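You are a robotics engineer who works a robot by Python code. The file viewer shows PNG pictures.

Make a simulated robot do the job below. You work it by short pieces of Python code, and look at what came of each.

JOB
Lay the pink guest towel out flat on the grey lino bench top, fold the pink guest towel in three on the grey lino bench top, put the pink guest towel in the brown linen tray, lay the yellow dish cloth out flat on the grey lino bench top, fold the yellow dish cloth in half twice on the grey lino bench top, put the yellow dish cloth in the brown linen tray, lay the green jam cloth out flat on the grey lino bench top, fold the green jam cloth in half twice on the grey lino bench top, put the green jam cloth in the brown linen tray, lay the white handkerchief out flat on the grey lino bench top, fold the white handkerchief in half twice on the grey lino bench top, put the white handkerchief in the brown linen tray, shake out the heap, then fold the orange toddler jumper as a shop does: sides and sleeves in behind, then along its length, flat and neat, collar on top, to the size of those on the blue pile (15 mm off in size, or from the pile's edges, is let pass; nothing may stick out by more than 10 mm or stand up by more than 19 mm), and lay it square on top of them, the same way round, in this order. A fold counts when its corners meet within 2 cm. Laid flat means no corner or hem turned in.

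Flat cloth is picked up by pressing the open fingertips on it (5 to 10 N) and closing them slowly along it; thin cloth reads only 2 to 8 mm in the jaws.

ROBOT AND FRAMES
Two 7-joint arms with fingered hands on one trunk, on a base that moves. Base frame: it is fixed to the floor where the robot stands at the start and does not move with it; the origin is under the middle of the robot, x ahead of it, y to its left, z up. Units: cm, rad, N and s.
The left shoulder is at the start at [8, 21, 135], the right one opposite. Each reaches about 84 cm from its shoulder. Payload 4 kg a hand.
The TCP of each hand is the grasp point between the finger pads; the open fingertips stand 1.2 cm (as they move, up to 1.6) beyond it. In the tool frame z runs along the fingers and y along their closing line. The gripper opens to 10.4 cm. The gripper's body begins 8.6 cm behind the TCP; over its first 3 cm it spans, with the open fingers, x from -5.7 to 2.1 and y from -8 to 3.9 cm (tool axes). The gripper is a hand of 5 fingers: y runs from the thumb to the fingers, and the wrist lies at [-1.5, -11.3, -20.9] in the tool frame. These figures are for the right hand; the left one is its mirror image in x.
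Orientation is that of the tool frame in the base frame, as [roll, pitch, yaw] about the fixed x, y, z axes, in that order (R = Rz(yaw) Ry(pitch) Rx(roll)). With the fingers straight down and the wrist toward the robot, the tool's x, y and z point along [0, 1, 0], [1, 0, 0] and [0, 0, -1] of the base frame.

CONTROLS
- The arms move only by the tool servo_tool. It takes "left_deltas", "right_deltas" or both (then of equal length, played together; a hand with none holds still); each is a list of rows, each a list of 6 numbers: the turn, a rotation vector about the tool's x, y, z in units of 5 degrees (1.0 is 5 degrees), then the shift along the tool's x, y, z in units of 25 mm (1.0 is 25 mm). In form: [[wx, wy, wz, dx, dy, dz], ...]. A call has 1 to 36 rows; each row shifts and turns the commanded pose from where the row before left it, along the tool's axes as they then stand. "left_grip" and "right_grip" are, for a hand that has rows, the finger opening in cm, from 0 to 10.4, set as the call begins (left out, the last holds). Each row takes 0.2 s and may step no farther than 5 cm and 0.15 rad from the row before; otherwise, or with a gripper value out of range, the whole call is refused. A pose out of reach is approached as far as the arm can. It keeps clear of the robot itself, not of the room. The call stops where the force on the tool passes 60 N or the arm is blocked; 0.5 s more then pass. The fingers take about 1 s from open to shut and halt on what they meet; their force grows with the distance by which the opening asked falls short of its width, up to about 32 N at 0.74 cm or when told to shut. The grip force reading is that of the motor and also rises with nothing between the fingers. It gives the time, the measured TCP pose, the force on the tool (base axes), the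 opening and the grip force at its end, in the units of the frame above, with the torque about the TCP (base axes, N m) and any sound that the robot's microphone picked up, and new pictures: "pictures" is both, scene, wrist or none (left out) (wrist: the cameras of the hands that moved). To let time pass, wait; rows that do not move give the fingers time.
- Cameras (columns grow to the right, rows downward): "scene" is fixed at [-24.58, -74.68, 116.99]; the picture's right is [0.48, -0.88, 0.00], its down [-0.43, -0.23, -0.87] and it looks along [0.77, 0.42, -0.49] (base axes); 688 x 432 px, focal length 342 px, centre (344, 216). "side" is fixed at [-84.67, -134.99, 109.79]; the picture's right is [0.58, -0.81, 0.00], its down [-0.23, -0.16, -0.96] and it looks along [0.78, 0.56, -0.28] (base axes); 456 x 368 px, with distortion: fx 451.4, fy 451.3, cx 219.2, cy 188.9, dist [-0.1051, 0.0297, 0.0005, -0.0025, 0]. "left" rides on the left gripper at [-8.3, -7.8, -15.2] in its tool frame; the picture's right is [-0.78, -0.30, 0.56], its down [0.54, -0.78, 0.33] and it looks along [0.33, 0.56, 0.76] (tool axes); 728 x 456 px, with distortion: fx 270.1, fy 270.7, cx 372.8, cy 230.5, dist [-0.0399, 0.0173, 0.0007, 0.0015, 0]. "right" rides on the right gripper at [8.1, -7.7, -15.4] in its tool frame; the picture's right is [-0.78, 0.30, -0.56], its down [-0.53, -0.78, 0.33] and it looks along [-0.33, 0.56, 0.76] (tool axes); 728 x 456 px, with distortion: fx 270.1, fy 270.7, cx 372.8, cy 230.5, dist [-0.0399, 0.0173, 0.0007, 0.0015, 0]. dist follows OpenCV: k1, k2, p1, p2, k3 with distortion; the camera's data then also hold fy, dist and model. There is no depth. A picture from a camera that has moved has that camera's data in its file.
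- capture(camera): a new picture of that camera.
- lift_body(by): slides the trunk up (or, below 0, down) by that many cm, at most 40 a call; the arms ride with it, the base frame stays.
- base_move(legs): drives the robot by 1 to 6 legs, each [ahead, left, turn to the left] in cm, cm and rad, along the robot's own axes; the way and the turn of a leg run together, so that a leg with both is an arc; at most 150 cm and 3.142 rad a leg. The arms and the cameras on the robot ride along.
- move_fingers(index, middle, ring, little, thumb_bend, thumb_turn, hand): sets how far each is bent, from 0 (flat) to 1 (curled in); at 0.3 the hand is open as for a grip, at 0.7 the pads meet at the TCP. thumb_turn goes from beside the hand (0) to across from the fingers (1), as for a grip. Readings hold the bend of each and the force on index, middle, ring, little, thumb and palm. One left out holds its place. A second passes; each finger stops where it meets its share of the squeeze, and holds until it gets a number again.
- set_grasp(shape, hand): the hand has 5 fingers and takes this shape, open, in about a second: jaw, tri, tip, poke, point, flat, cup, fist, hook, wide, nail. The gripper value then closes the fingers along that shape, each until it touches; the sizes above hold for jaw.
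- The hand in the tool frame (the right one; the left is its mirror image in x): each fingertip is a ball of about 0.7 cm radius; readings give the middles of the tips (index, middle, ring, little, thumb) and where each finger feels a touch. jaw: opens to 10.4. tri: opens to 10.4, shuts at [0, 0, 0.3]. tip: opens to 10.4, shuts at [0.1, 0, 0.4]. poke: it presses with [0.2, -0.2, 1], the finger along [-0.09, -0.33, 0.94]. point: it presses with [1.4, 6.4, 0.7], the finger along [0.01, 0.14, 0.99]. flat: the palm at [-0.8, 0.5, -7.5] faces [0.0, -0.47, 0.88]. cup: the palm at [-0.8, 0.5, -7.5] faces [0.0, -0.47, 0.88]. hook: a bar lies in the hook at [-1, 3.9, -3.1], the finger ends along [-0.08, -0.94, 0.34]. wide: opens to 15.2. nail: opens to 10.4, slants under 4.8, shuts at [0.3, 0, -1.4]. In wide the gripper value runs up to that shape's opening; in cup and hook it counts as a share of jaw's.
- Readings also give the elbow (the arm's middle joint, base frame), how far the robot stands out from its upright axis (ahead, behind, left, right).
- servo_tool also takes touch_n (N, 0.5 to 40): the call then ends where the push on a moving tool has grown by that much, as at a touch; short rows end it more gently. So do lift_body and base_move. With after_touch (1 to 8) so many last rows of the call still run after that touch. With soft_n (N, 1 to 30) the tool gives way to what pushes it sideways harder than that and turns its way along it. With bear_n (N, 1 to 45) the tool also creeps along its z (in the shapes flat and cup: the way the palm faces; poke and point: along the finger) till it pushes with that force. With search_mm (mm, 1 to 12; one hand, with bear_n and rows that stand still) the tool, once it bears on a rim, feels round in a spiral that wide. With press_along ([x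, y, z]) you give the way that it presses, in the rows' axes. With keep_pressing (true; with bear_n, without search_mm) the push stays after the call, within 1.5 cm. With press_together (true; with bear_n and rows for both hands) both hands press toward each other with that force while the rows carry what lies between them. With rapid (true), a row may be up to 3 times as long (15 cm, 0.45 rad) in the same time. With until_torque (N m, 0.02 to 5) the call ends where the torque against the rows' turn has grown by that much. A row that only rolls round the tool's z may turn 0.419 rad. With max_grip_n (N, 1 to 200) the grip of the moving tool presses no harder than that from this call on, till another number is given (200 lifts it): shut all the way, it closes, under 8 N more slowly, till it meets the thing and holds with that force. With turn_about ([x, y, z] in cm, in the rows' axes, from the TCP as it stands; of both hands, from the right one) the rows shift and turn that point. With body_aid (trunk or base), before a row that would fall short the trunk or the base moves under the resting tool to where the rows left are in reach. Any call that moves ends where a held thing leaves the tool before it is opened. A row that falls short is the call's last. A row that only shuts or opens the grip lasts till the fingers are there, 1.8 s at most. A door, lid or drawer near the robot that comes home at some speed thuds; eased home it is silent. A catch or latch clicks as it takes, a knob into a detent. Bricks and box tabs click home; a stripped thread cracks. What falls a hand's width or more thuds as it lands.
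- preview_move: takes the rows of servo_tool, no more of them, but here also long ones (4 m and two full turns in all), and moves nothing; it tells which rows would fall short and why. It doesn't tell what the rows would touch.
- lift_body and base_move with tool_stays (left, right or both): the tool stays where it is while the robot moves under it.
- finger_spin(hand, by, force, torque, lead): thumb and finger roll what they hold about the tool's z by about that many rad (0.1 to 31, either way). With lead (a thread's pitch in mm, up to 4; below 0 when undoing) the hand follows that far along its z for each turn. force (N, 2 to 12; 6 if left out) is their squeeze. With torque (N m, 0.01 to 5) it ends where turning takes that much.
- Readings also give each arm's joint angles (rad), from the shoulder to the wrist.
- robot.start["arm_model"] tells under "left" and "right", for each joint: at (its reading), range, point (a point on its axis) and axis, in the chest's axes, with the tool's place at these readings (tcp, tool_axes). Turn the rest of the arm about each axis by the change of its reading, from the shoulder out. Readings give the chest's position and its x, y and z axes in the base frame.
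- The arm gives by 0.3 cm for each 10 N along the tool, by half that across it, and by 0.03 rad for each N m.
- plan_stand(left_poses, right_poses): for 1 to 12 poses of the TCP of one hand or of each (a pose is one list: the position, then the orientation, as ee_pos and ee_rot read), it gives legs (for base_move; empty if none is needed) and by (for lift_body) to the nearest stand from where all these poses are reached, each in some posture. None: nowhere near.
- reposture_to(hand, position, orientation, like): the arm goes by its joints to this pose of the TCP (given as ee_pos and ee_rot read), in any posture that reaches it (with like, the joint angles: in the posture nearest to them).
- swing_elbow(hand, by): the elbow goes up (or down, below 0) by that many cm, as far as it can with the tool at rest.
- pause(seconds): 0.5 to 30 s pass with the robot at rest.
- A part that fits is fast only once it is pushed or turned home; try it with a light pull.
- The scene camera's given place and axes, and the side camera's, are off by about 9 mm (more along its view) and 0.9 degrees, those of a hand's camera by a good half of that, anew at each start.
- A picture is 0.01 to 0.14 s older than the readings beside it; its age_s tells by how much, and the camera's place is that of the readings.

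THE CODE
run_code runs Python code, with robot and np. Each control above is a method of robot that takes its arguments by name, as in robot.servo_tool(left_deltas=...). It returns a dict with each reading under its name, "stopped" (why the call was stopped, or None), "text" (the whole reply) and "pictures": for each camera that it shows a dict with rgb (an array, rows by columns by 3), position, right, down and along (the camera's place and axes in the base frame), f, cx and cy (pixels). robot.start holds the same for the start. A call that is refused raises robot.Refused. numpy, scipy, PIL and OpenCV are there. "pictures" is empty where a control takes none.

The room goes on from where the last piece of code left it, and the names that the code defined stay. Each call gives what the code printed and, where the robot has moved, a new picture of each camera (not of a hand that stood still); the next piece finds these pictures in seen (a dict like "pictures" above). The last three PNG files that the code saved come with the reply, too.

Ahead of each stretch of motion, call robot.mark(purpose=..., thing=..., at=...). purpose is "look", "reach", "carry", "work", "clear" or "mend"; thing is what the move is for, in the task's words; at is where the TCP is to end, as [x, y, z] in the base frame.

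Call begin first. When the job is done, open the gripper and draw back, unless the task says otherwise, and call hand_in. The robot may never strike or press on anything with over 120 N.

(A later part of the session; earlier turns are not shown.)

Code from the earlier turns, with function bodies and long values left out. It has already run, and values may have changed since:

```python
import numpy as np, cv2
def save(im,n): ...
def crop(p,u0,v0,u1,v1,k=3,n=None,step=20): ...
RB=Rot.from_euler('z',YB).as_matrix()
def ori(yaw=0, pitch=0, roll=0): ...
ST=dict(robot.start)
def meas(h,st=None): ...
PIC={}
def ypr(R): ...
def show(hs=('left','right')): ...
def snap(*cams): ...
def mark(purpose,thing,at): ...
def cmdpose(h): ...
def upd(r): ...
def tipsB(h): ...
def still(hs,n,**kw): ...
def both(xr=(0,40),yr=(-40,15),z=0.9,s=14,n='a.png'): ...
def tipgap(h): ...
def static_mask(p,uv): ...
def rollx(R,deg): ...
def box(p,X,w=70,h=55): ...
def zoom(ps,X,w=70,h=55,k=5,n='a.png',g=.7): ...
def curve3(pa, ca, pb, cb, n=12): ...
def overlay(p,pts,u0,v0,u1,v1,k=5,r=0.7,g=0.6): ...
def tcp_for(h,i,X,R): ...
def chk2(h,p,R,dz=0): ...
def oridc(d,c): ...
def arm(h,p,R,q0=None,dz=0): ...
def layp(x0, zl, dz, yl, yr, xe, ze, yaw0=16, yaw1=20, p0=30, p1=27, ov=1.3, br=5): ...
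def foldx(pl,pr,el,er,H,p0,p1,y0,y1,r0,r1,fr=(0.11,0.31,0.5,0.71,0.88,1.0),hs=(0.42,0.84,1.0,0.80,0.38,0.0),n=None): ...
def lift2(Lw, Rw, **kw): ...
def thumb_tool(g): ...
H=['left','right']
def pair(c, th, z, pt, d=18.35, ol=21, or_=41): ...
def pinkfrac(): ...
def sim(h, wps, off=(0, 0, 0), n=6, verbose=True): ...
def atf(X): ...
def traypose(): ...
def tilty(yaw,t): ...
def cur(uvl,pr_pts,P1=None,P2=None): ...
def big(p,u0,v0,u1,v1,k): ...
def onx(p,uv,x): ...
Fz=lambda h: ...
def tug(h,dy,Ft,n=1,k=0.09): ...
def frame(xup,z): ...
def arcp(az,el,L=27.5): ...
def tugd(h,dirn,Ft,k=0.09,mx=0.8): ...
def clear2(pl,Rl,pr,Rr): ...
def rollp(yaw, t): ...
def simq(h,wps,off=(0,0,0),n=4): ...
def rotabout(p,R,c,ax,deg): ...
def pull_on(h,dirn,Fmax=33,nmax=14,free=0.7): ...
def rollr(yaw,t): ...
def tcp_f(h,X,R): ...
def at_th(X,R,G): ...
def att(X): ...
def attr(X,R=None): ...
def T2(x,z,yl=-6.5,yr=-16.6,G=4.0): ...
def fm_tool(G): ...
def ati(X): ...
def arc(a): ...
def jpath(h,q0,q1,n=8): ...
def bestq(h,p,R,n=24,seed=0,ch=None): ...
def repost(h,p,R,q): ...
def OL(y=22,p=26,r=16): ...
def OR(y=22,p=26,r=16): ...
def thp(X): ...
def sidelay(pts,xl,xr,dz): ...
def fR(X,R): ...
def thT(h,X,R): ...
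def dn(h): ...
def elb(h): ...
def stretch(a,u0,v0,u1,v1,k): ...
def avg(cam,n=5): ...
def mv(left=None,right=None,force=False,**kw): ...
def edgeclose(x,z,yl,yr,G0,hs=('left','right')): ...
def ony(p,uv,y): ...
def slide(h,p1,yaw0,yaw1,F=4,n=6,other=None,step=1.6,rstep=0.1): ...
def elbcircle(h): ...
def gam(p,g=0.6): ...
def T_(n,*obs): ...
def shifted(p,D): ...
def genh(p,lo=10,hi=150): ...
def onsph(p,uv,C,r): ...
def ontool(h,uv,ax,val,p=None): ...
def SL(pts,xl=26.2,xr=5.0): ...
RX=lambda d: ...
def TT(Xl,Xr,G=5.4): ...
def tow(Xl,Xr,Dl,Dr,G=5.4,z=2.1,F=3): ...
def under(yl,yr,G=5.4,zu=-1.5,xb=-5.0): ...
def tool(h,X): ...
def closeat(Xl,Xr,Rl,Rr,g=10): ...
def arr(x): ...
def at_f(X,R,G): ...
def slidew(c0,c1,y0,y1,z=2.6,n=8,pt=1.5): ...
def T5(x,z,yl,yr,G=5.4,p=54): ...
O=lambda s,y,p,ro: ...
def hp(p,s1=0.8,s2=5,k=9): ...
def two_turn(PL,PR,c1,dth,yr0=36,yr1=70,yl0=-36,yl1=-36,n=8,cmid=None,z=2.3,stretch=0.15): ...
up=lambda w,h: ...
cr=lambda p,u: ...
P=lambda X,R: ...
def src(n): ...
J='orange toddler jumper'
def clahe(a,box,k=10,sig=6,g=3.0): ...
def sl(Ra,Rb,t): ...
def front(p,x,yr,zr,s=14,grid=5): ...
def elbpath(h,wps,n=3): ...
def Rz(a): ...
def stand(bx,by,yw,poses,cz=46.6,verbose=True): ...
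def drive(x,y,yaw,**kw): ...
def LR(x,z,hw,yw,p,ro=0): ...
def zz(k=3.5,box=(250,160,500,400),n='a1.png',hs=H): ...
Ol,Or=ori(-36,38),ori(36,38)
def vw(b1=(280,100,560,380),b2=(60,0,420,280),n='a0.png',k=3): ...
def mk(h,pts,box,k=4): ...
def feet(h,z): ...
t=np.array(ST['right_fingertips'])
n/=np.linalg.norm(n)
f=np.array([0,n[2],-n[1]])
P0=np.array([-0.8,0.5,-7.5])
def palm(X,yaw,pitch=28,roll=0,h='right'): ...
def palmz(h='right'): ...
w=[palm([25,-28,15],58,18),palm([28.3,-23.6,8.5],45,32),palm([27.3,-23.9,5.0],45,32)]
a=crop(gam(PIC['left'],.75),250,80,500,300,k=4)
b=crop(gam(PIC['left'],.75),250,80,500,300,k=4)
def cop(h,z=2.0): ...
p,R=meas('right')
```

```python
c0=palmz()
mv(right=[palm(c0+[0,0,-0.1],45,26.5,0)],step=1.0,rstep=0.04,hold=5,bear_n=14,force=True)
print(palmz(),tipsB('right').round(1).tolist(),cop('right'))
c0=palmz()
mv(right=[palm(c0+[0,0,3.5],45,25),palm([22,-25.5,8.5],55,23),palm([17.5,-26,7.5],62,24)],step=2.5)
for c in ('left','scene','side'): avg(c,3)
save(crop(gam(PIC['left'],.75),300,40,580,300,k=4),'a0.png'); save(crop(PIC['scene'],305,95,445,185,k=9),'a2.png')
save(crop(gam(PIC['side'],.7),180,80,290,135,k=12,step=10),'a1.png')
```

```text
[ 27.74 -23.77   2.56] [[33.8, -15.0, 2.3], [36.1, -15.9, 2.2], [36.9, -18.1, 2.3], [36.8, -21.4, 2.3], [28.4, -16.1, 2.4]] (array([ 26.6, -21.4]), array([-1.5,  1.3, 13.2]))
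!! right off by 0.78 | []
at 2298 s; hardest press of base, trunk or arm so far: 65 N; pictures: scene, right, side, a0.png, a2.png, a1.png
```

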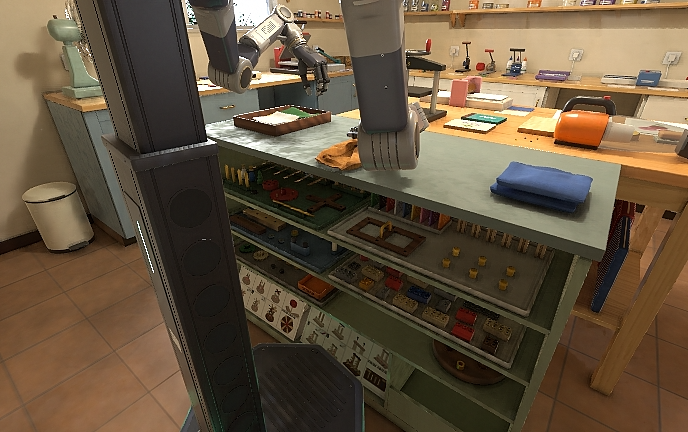

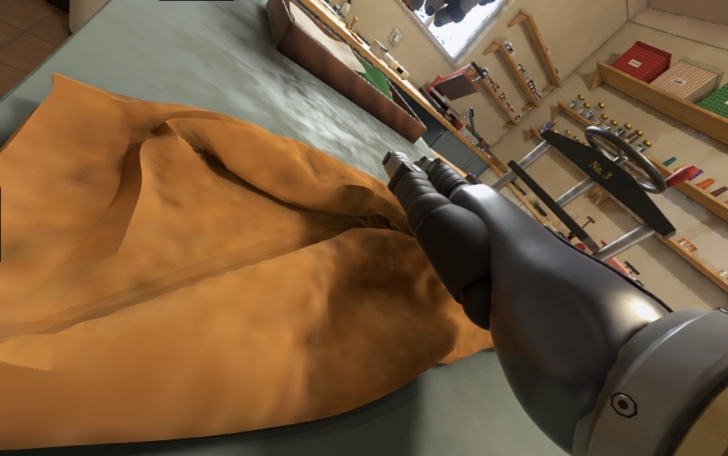

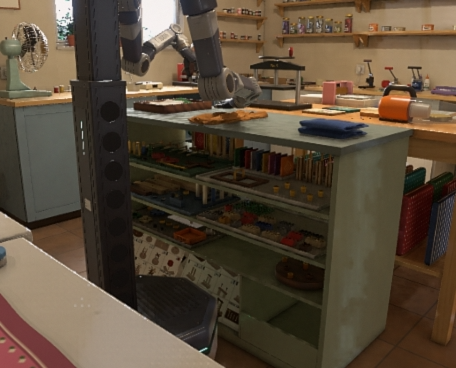

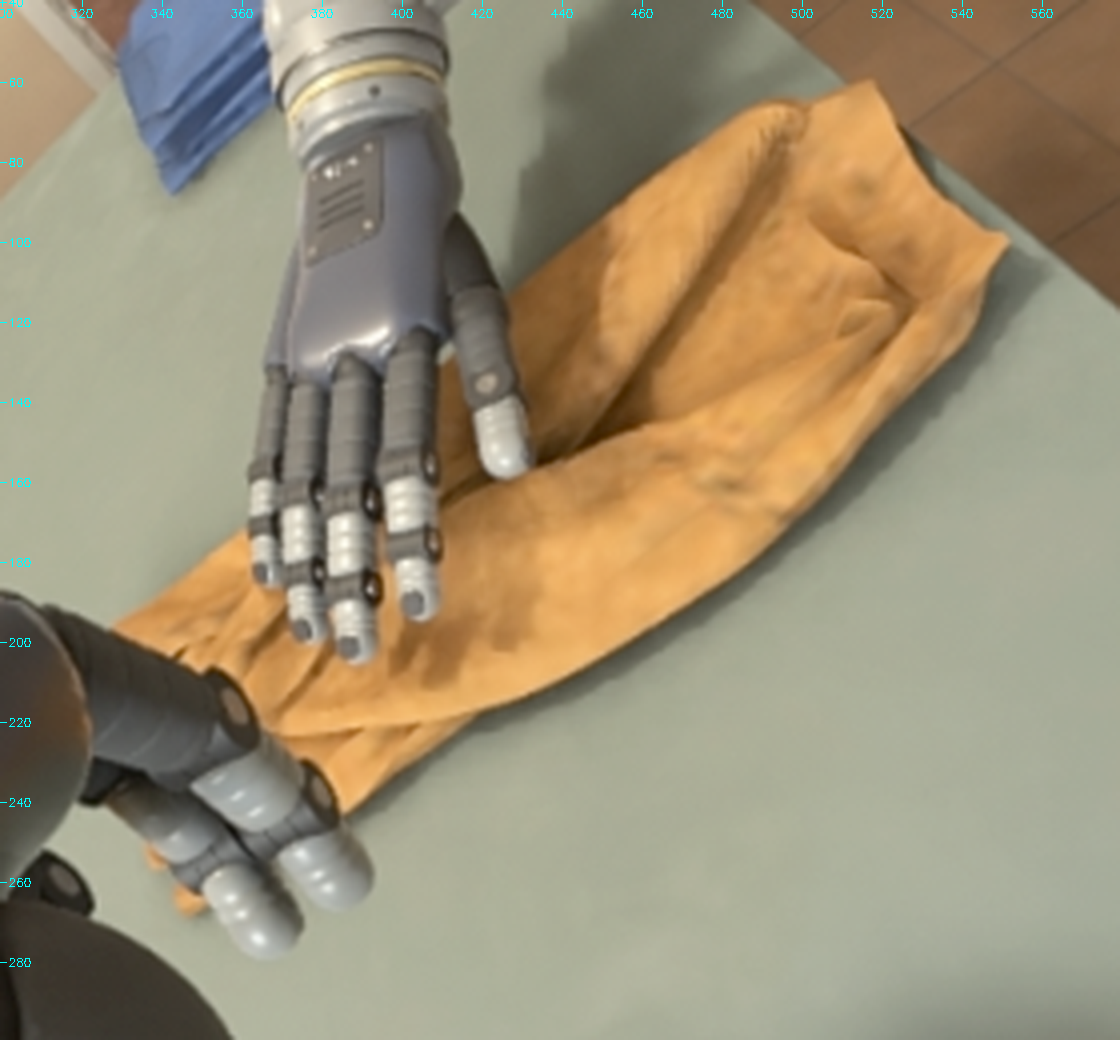

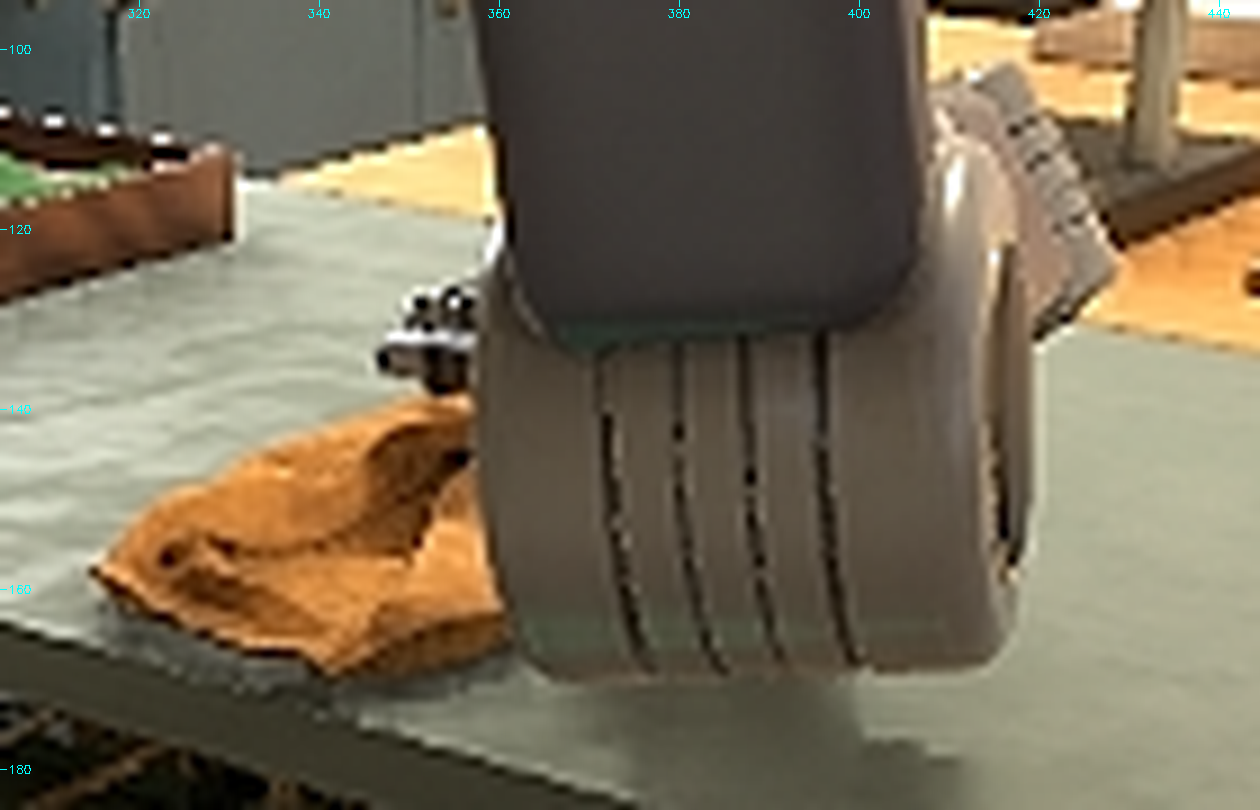

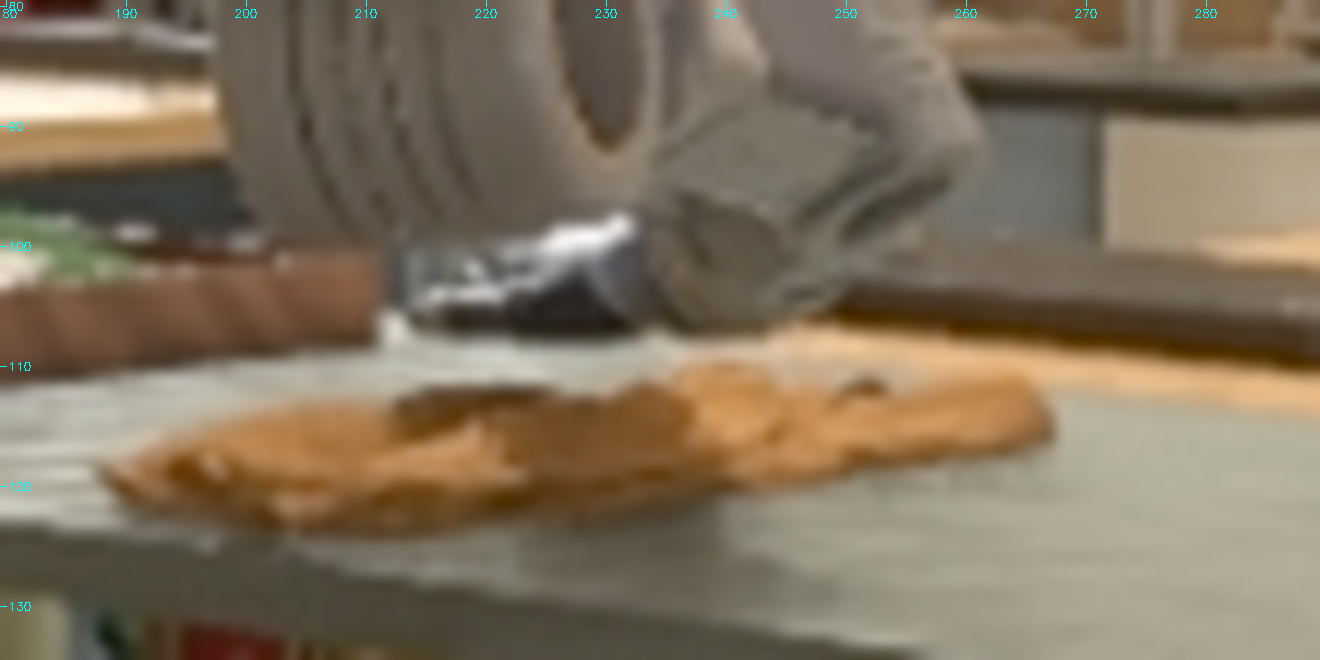

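```python
def pat(X,yaw,first=False,F=14,pitch=26,zc=3.6,h='right',roll=0,n=6):
    c0=palmz(h); X=np.array(X,float)
    w=[] if first else [palm([c0[0],c0[1],c0[2]+3],*ypr(meas(h)[1])[:1],pitch,roll,h),palm([(c0[0]+X[0])/2,(c0[1]+X[1])/2,zc+3.4],(ypr(meas(h)[1])[0]+yaw)/2,pitch,roll,h)]
    w+=[palm([X[0],X[1],zc+2.2],yaw,pitch,roll,h),palm([X[0],X[1],zc],yaw,pitch,roll,h)]
    mark('work',J,w[-1][0]); mv(**{h:w},step=2.2)
    still([h],n,bear_n=F); print(palmz(h),cop(h),ST['stopped'])
pat([17.5,-25.3],62,first=True)
pat([10.8,-25.3],72)
pat([4.5,-26],78)
c0=palmz()
mv(right=[palm(c0+[0,0,3.5],78,25),palm([8,-33,14],72,15),palm([14,-39,21],68,4)],step=3)
for c in ('left','right','scene','side'): avg(c,3)
both(xr=(-4,40),yr=(-42,-4),z=2.2,s=18,n='a0.png'); save(crop(PIC['scene'],305,110,425,185,k=10),'a2.png')
save(crop(gam(PIC['side'],.7),180,95,290,135,k=12,step=10),'a1.png')
```

```text
[ 17.56 -25.5    2.61] (array([ 18.8, -19.6]), array([ 0.4,  1.3, 13.1])) None
[ 10.63 -25.53   2.36] (array([ 14.7, -19.8]), array([ 0.2,  0.1, 11.7])) None
[  4.42 -26.04   2.2 ] (array([  7.9, -18.2]), array([-0.8,  1.3, 14.6])) None
at 2312 s; hardest press of base, trunk or arm so far: 65 N; pictures: scene, right, side, a0.png, a2.png, a1.png
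```

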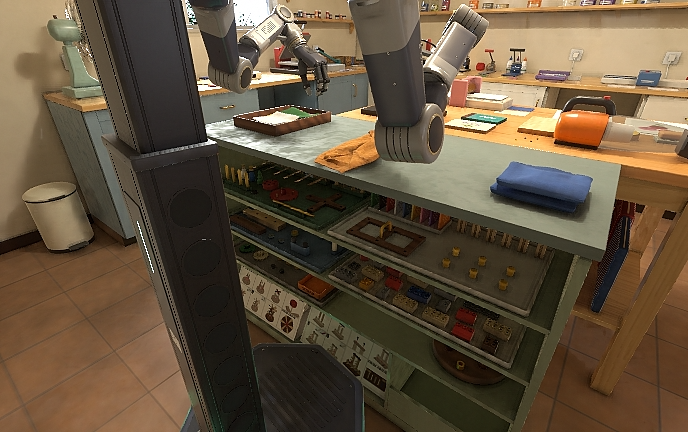

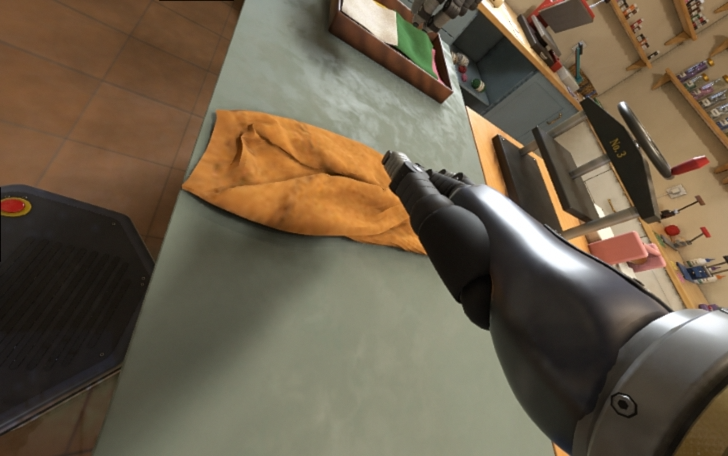

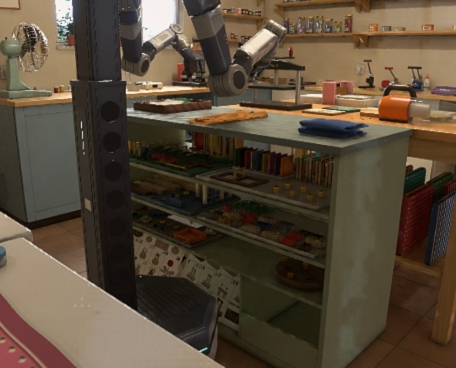

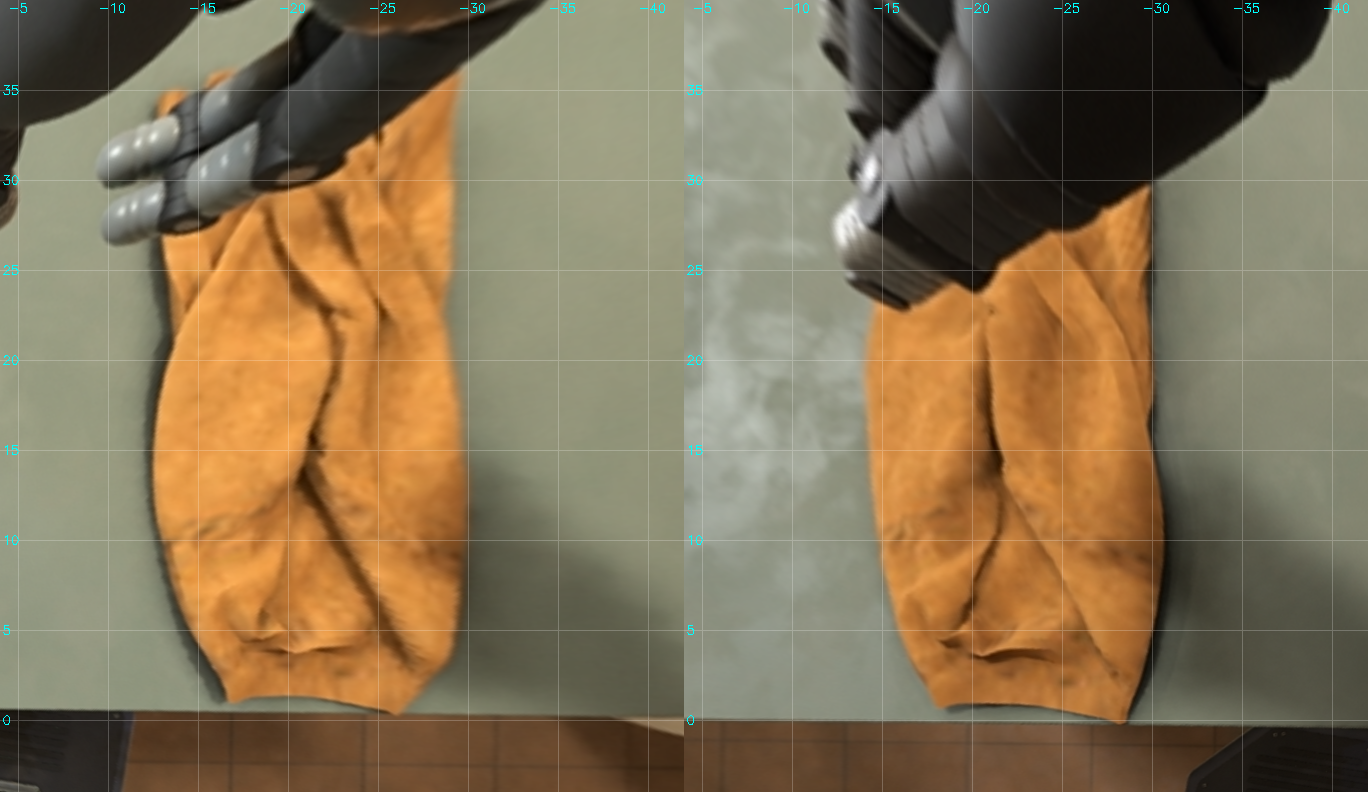

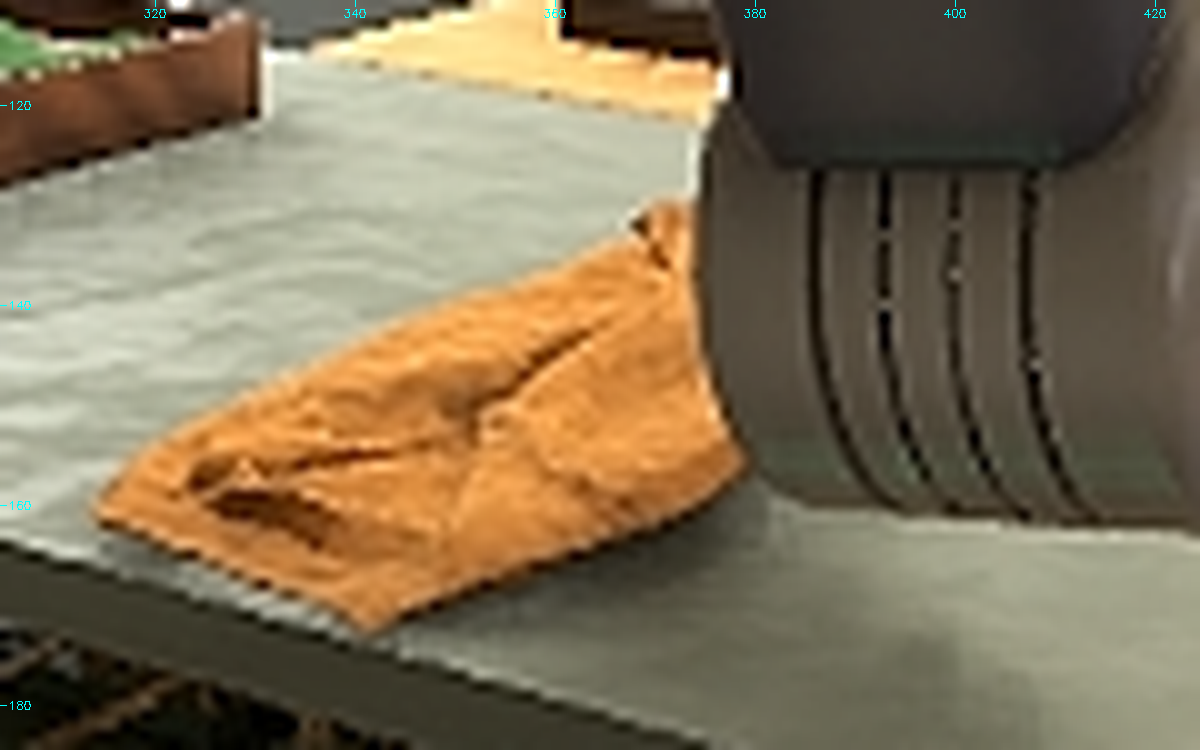

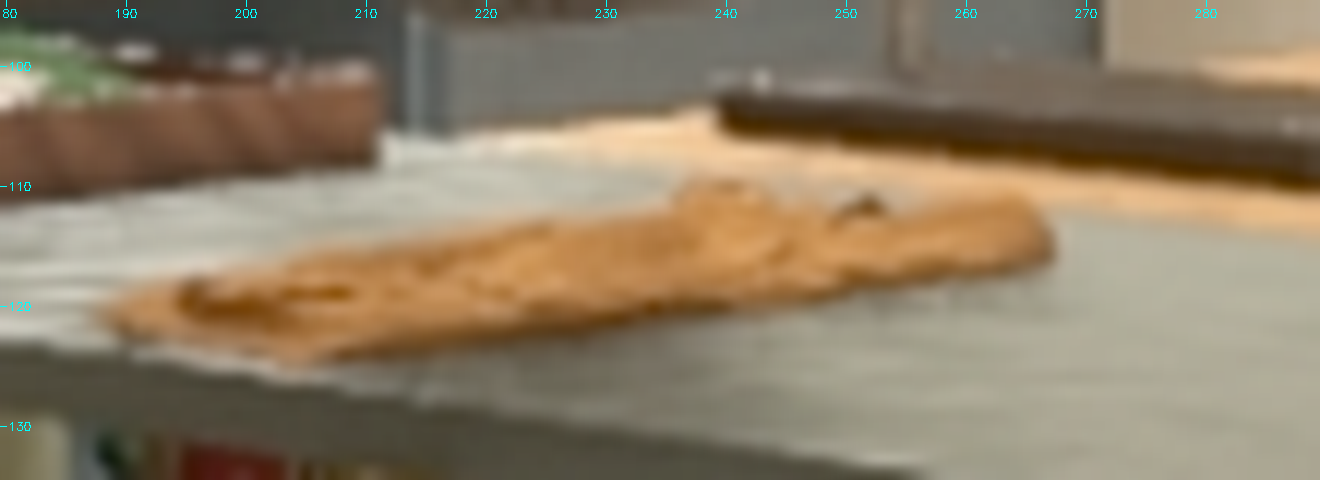

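```python
J_L12,J_R12=PIC['left'],PIC['right']
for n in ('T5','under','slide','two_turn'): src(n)
save(np.hstack([crop(gam(PIC['left'],.75),440,40,570,170,k=7,step=10),crop(gam(PIC['right'],.75),170,95,300,225,k=7,step=10)]),'a0.png')
```

```text
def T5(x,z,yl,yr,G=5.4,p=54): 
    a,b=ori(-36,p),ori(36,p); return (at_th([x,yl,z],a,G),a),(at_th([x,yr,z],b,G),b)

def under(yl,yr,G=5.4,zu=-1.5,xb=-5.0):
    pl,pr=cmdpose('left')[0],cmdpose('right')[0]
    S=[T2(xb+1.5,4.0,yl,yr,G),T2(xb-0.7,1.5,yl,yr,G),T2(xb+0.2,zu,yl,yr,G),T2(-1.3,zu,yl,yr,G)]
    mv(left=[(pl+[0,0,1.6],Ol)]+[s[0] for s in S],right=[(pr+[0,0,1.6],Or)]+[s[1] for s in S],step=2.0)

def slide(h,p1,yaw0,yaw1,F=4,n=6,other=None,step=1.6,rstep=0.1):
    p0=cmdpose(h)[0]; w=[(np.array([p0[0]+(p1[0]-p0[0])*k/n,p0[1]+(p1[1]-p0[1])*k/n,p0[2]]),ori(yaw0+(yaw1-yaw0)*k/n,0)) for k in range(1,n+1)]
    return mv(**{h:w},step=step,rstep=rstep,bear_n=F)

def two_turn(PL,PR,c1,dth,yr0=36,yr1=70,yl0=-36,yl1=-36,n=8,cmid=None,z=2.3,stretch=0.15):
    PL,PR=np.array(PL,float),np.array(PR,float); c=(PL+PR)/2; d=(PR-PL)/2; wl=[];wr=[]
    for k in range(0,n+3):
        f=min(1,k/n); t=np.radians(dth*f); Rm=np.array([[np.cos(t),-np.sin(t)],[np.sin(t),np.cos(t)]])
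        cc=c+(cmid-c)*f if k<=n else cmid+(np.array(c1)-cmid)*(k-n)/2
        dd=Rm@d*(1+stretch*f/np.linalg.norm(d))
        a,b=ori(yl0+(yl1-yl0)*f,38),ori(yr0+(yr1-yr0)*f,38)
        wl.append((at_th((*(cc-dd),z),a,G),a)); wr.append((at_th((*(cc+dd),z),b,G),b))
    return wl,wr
at 2312 s; hardest press of base, trunk or arm so far: 65 N; pictures: a0.png
```

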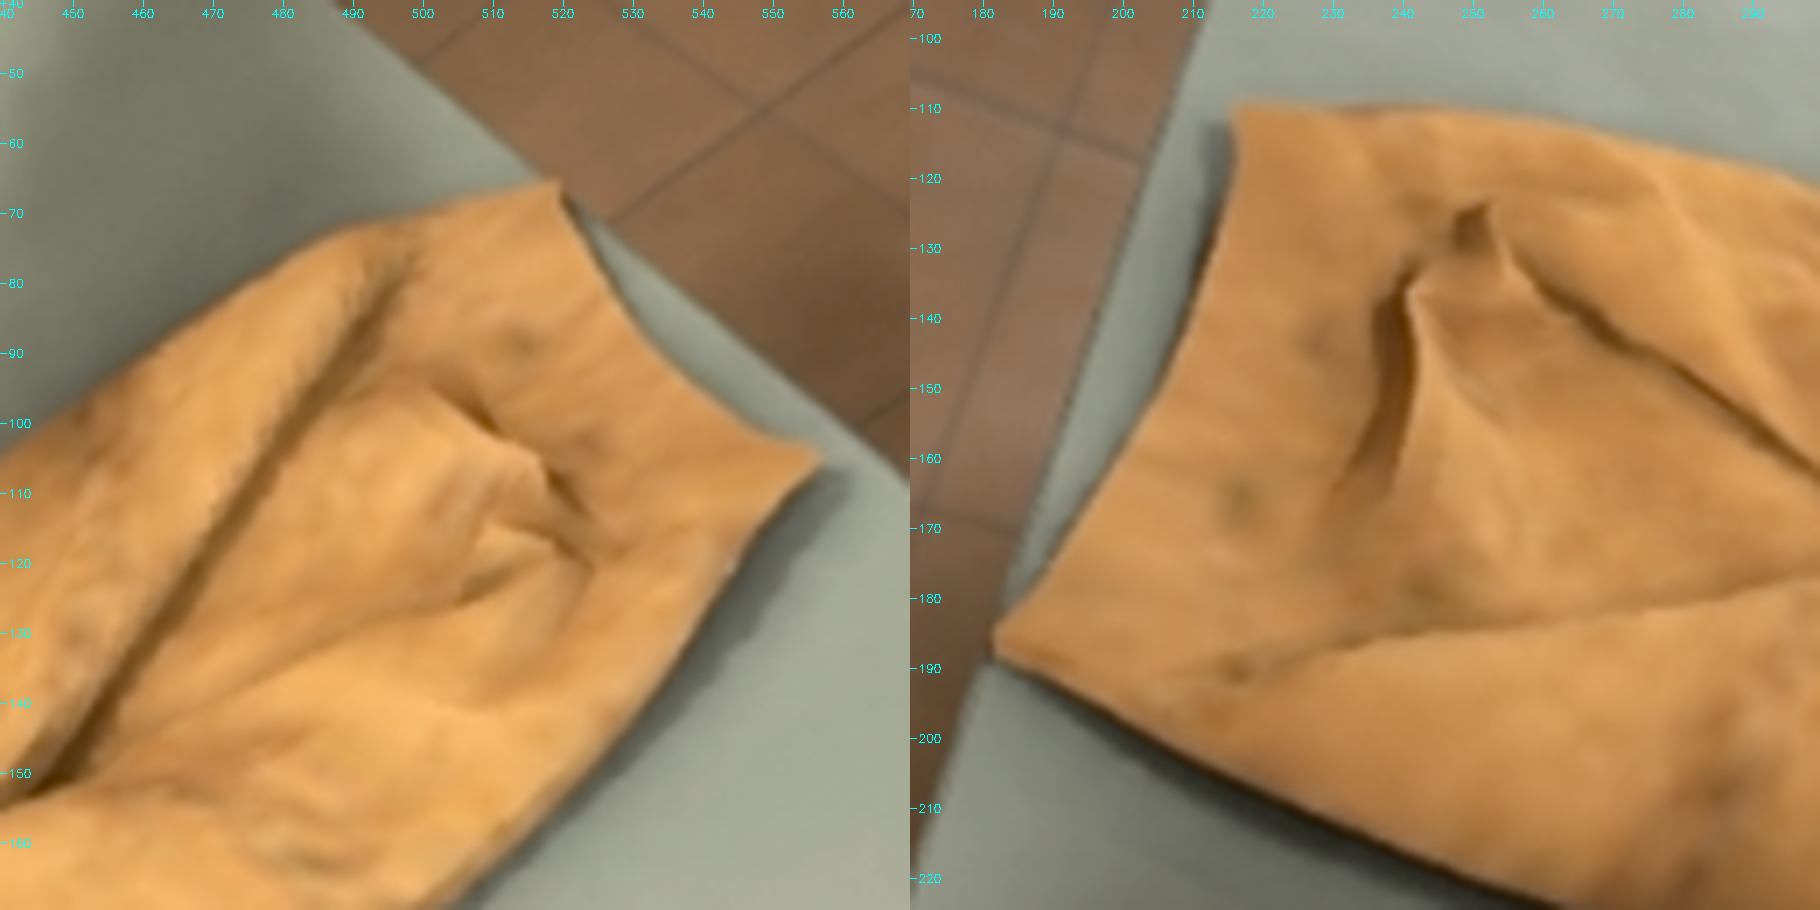

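```python
cl=T_('collar L',(J_L12,(557,105)),(J_R12,(216,110))); cr=T_('collar R',(J_L12,(519,66)),(J_R12,(181,186))); T_('wrinkle',(J_L12,(517,107)),(J_R12,(241,135)))
yc=-21.9
a,b=TT([6.5,yc+5.3,2.6],[6.5,yc-5.3,2.6],6)
c,d=T5(-5,-2.2,yc+5.3,yc-5.3,6,53)
stand(-52,yc,0,[('left',*a),('right',*b),('left',*c),('right',*d)])
mark('reach',J,b[0])
upd(robot.set_grasp(shape='tri',hand='right'))
drive(-51.5,yc,0)
show()
```

```text
collar L [  0.7 -17.4   1.4] [0.02, 0.02]
collar R [ -0.3 -27.6   0.8] [0.08, 0.08]
wrinkle [  3.7 -20.2   2. ] [0.1, 0.1]
(-52, -21.9, 0)
   ('left', 0.0, 1.11, 4, np.float64(48.2), [15.0, 24.0, -29.0])
   ('right', 0.0, 1.11, 4, np.float64(48.2), [14.0, -22.0, -29.0])
   ('left', 0.0, 0.74, 7, np.float64(47.7), [3.0, 17.0, -29.0])
   ('right', 0.0, 0.69, 7, np.float64(47.7), [3.0, -19.0, -30.0])
base None [-51.9 -21.7  46.4] -0.1
left p [-5.42 13.52 16.19] ypr [-77.    4.9   2.1] F [-0.5  0.2  0. ] gap 2.4 gf 0.0 ff [0.0, 0.0, 0.1, 0.0, 0.0, 0.0] elb [-33.  15.  23.]
right p [ -6.73 -25.24  13.23] ypr [77.   2.3  0.6] F [-0.1  0.2  1.3] gap 9.79 gf 0.1 ff [0.0, 0.1, 0.0, 0.0, 0.0, 0.1] elb [-33. -45.  19.]
at 2316 s; hardest press of base, trunk or arm so far: 65 N; pictures: scene, right, left, side
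```

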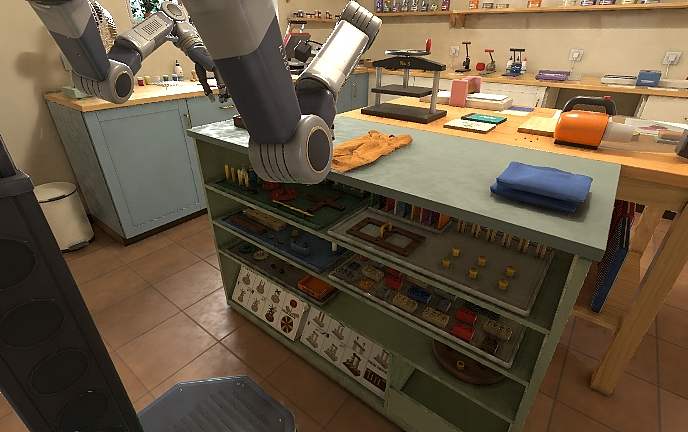

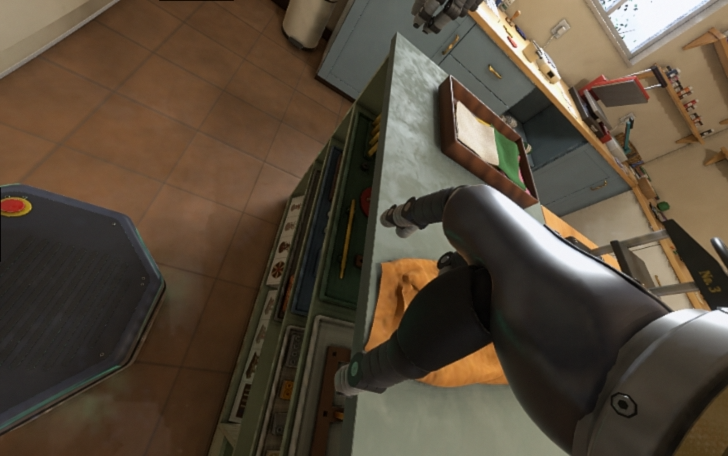

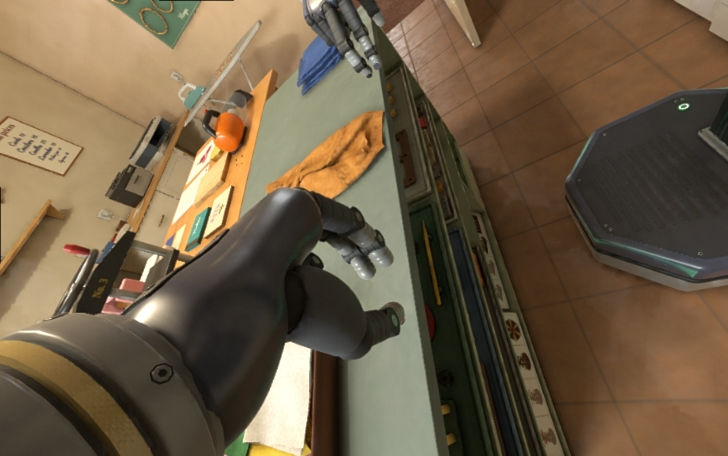

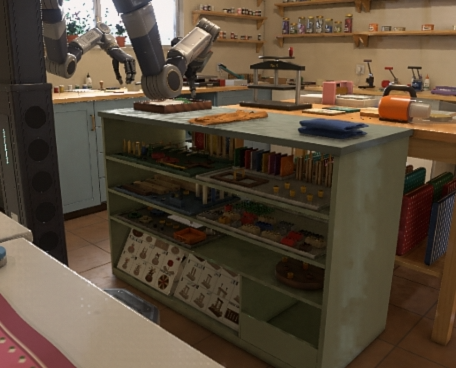

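```python
G=6; yl,yr=-17.3,-27.5
a0,b0=TT([5.8,yl+1.5,7.5],[5.8,yr-1.5,7.5],G); a1,b1=TT([6.6,yl,4.8],[6.6,yr,4.8],G); a,b=TT([6.6,yl,2.7],[6.6,yr,2.7],G)
mark('reach',J,b[0])
mv(left=[([0,-3,14],sl(cmdpose('left')[1],Ol,.55)),a0,a1,a],right=[([-1,-29,12],sl(cmdpose('right')[1],Or,.55)),b0,b1,b],lg=G,rg=G,step=3)
still(H,4,bear_n=3,press_along=dn('left'))
print(tipsB('left')[4].round(2),tipsB('right')[4].round(2))
pl,pr=cmdpose('left')[0],cmdpose('right')[0]
mark('work',J,pr+[-3.4,0,0])
mv(left=[(pl+[-3.9,0,0],Ol)],right=[(pr+[-3.4,0,0],Or)],step=0.8,bear_n=3,press_along=dn('left'),hold=1)
show(); print(tipsB('left')[4].round(2),tipsB('right')[4].round(2))
for c in ('left','right','scene','side'): avg(c,2)
both(xr=(-8,40),yr=(-40,-4),z=1.4,s=18,n='a0.png'); save(crop(gam(PIC['side'],.7),170,90,290,135,k=11,step=10),'a1.png')
```

```text
[  6.4  -17.04   2.39] [  6.43 -27.48   2.3 ]
left p [  4.84 -18.68   4.73] ypr [-36.   38.3   0.1] F [ 1.1 -0.5  4.5] gap 5.91 gf 0.0 ff [0.0, 0.0, 0.1, 0.0, 0.0, 0.0] elb [-41.   1.  16.]
right p [  5.23 -25.78   4.83] ypr [36.2 38.2 -0.1] F [1.6 0.9 4.3] gap 6.07 gf 0.1 ff [0.1, 0.0, 0.1, 0.0, 0.1, 0.0] elb [-41. -43.  16.]
[  2.65 -17.12   2.3 ] [  3.06 -27.41   2.27]
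at 2326 s; hardest press of base, trunk or arm so far: 65 N; pictures: scene, right, left, side, a0.png, a1.png
```

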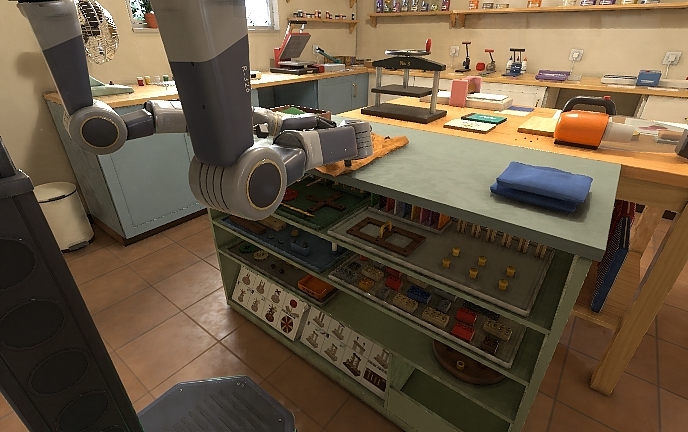

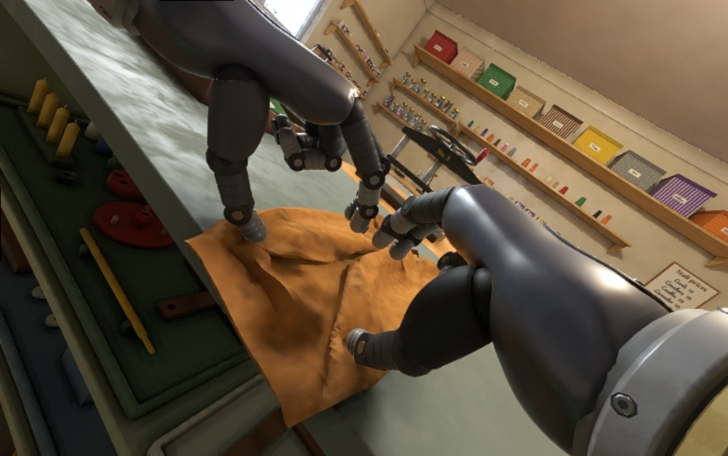

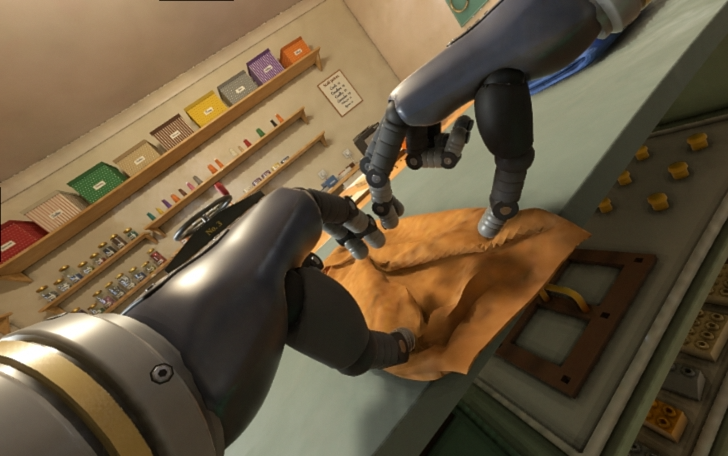

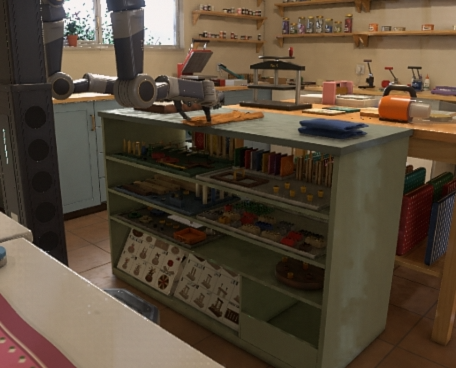

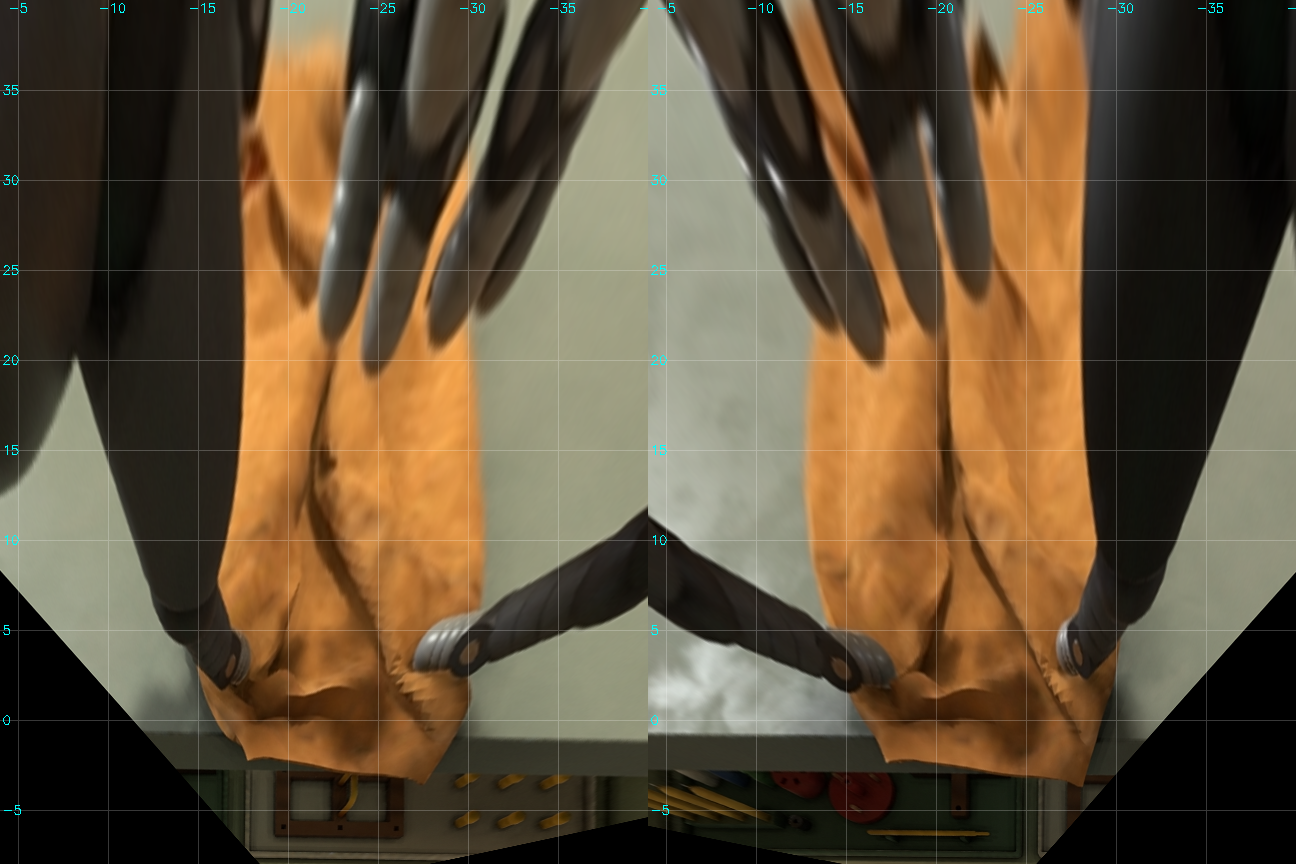

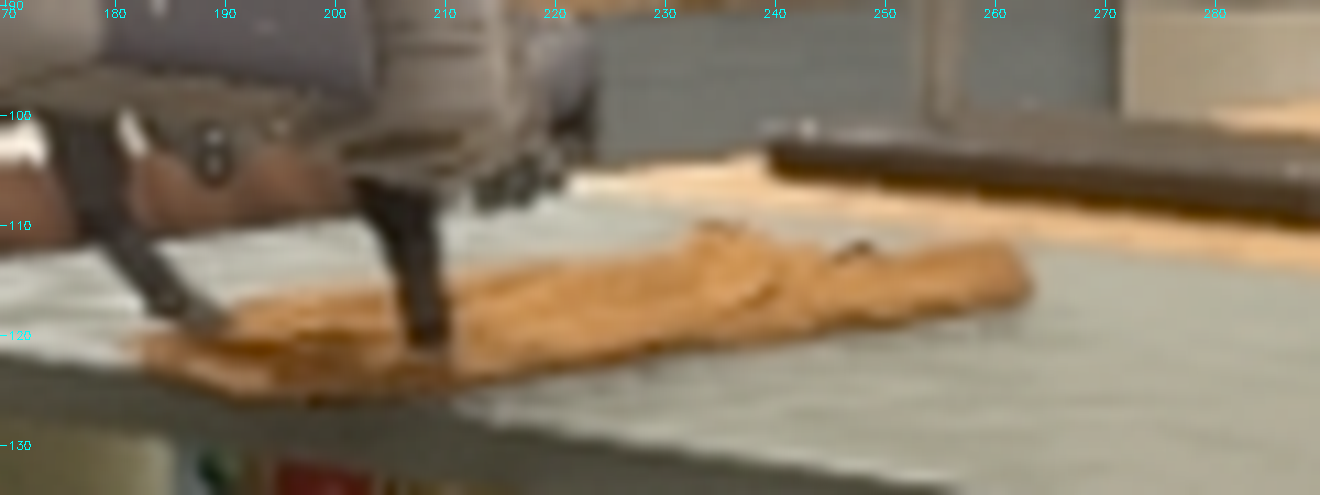

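```python
pl,pr=cmdpose('left')[0],cmdpose('right')[0]
mv(left=[(pl+[-0.8,0,0],Ol)],right=[(pr,Or)],step=0.5,bear_n=3,press_along=dn('left'))
pl,pr=cmdpose('left')[0],cmdpose('right')[0]
yl,yr=-17.9,-27.6
S=[T5(-3.5,4.6,yl+.3,yr-.3,G,43),T5(-6.0,1.8,yl+.3,yr-.3,G,49),T5(-5.2,-1.7,yl,yr,G,53),T5(-1.9,-1.9,yl,yr,G,53),T5(-1.25,-0.3,yl,yr,G,53)]
mark('reach',J,S[-1][1][0])
mv(left=[(pl+[0,0,1.8],Ol)]+[s[0] for s in S],right=[(pr+[0,0,1.8],Or)]+[s[1] for s in S],step=1.8,hold=1)
show(); print(tipsB('left')[[0,1,4]].round(1).tolist(),tipsB('right')[[0,1,4]].round(1).tolist())
for c in H: avg(c,2)
save(np.hstack([crop(gam(PIC['left'],.65),300,170,560,430,k=3),crop(gam(PIC['right'],.65),190,170,450,430,k=3)]),'a0.png')
```

```text
left p [  0.37 -19.12   2.9 ] ypr [-36.2  52.4  -0.3] F [-0.4 -0.2  0.2] gap 6.07 gf 0.1 ff [0.0, 0.0, 0.1, 0.0, 0.0, 0.0] elb [-46.  -0.  17.]
right p [  0.18 -26.57   2.83] ypr [35.4 52.6  0.5] F [-0.4 -0.2 -0.9] gap 6.08 gf 0.0 ff [0.0, 0.0, 0.0, 0.0, 0.0, 0.0] elb [-46. -43.  17.]
[[1.9, -21.3, 5.6], [3.0, -19.9, 5.6], [-1.3, -17.9, -0.3]] [[1.7, -24.3, 5.6], [2.8, -25.8, 5.5], [-1.5, -27.8, -0.5]]
at 2331 s; hardest press of base, trunk or arm so far: 65 N; pictures: scene, right, left, side, a0.png
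```

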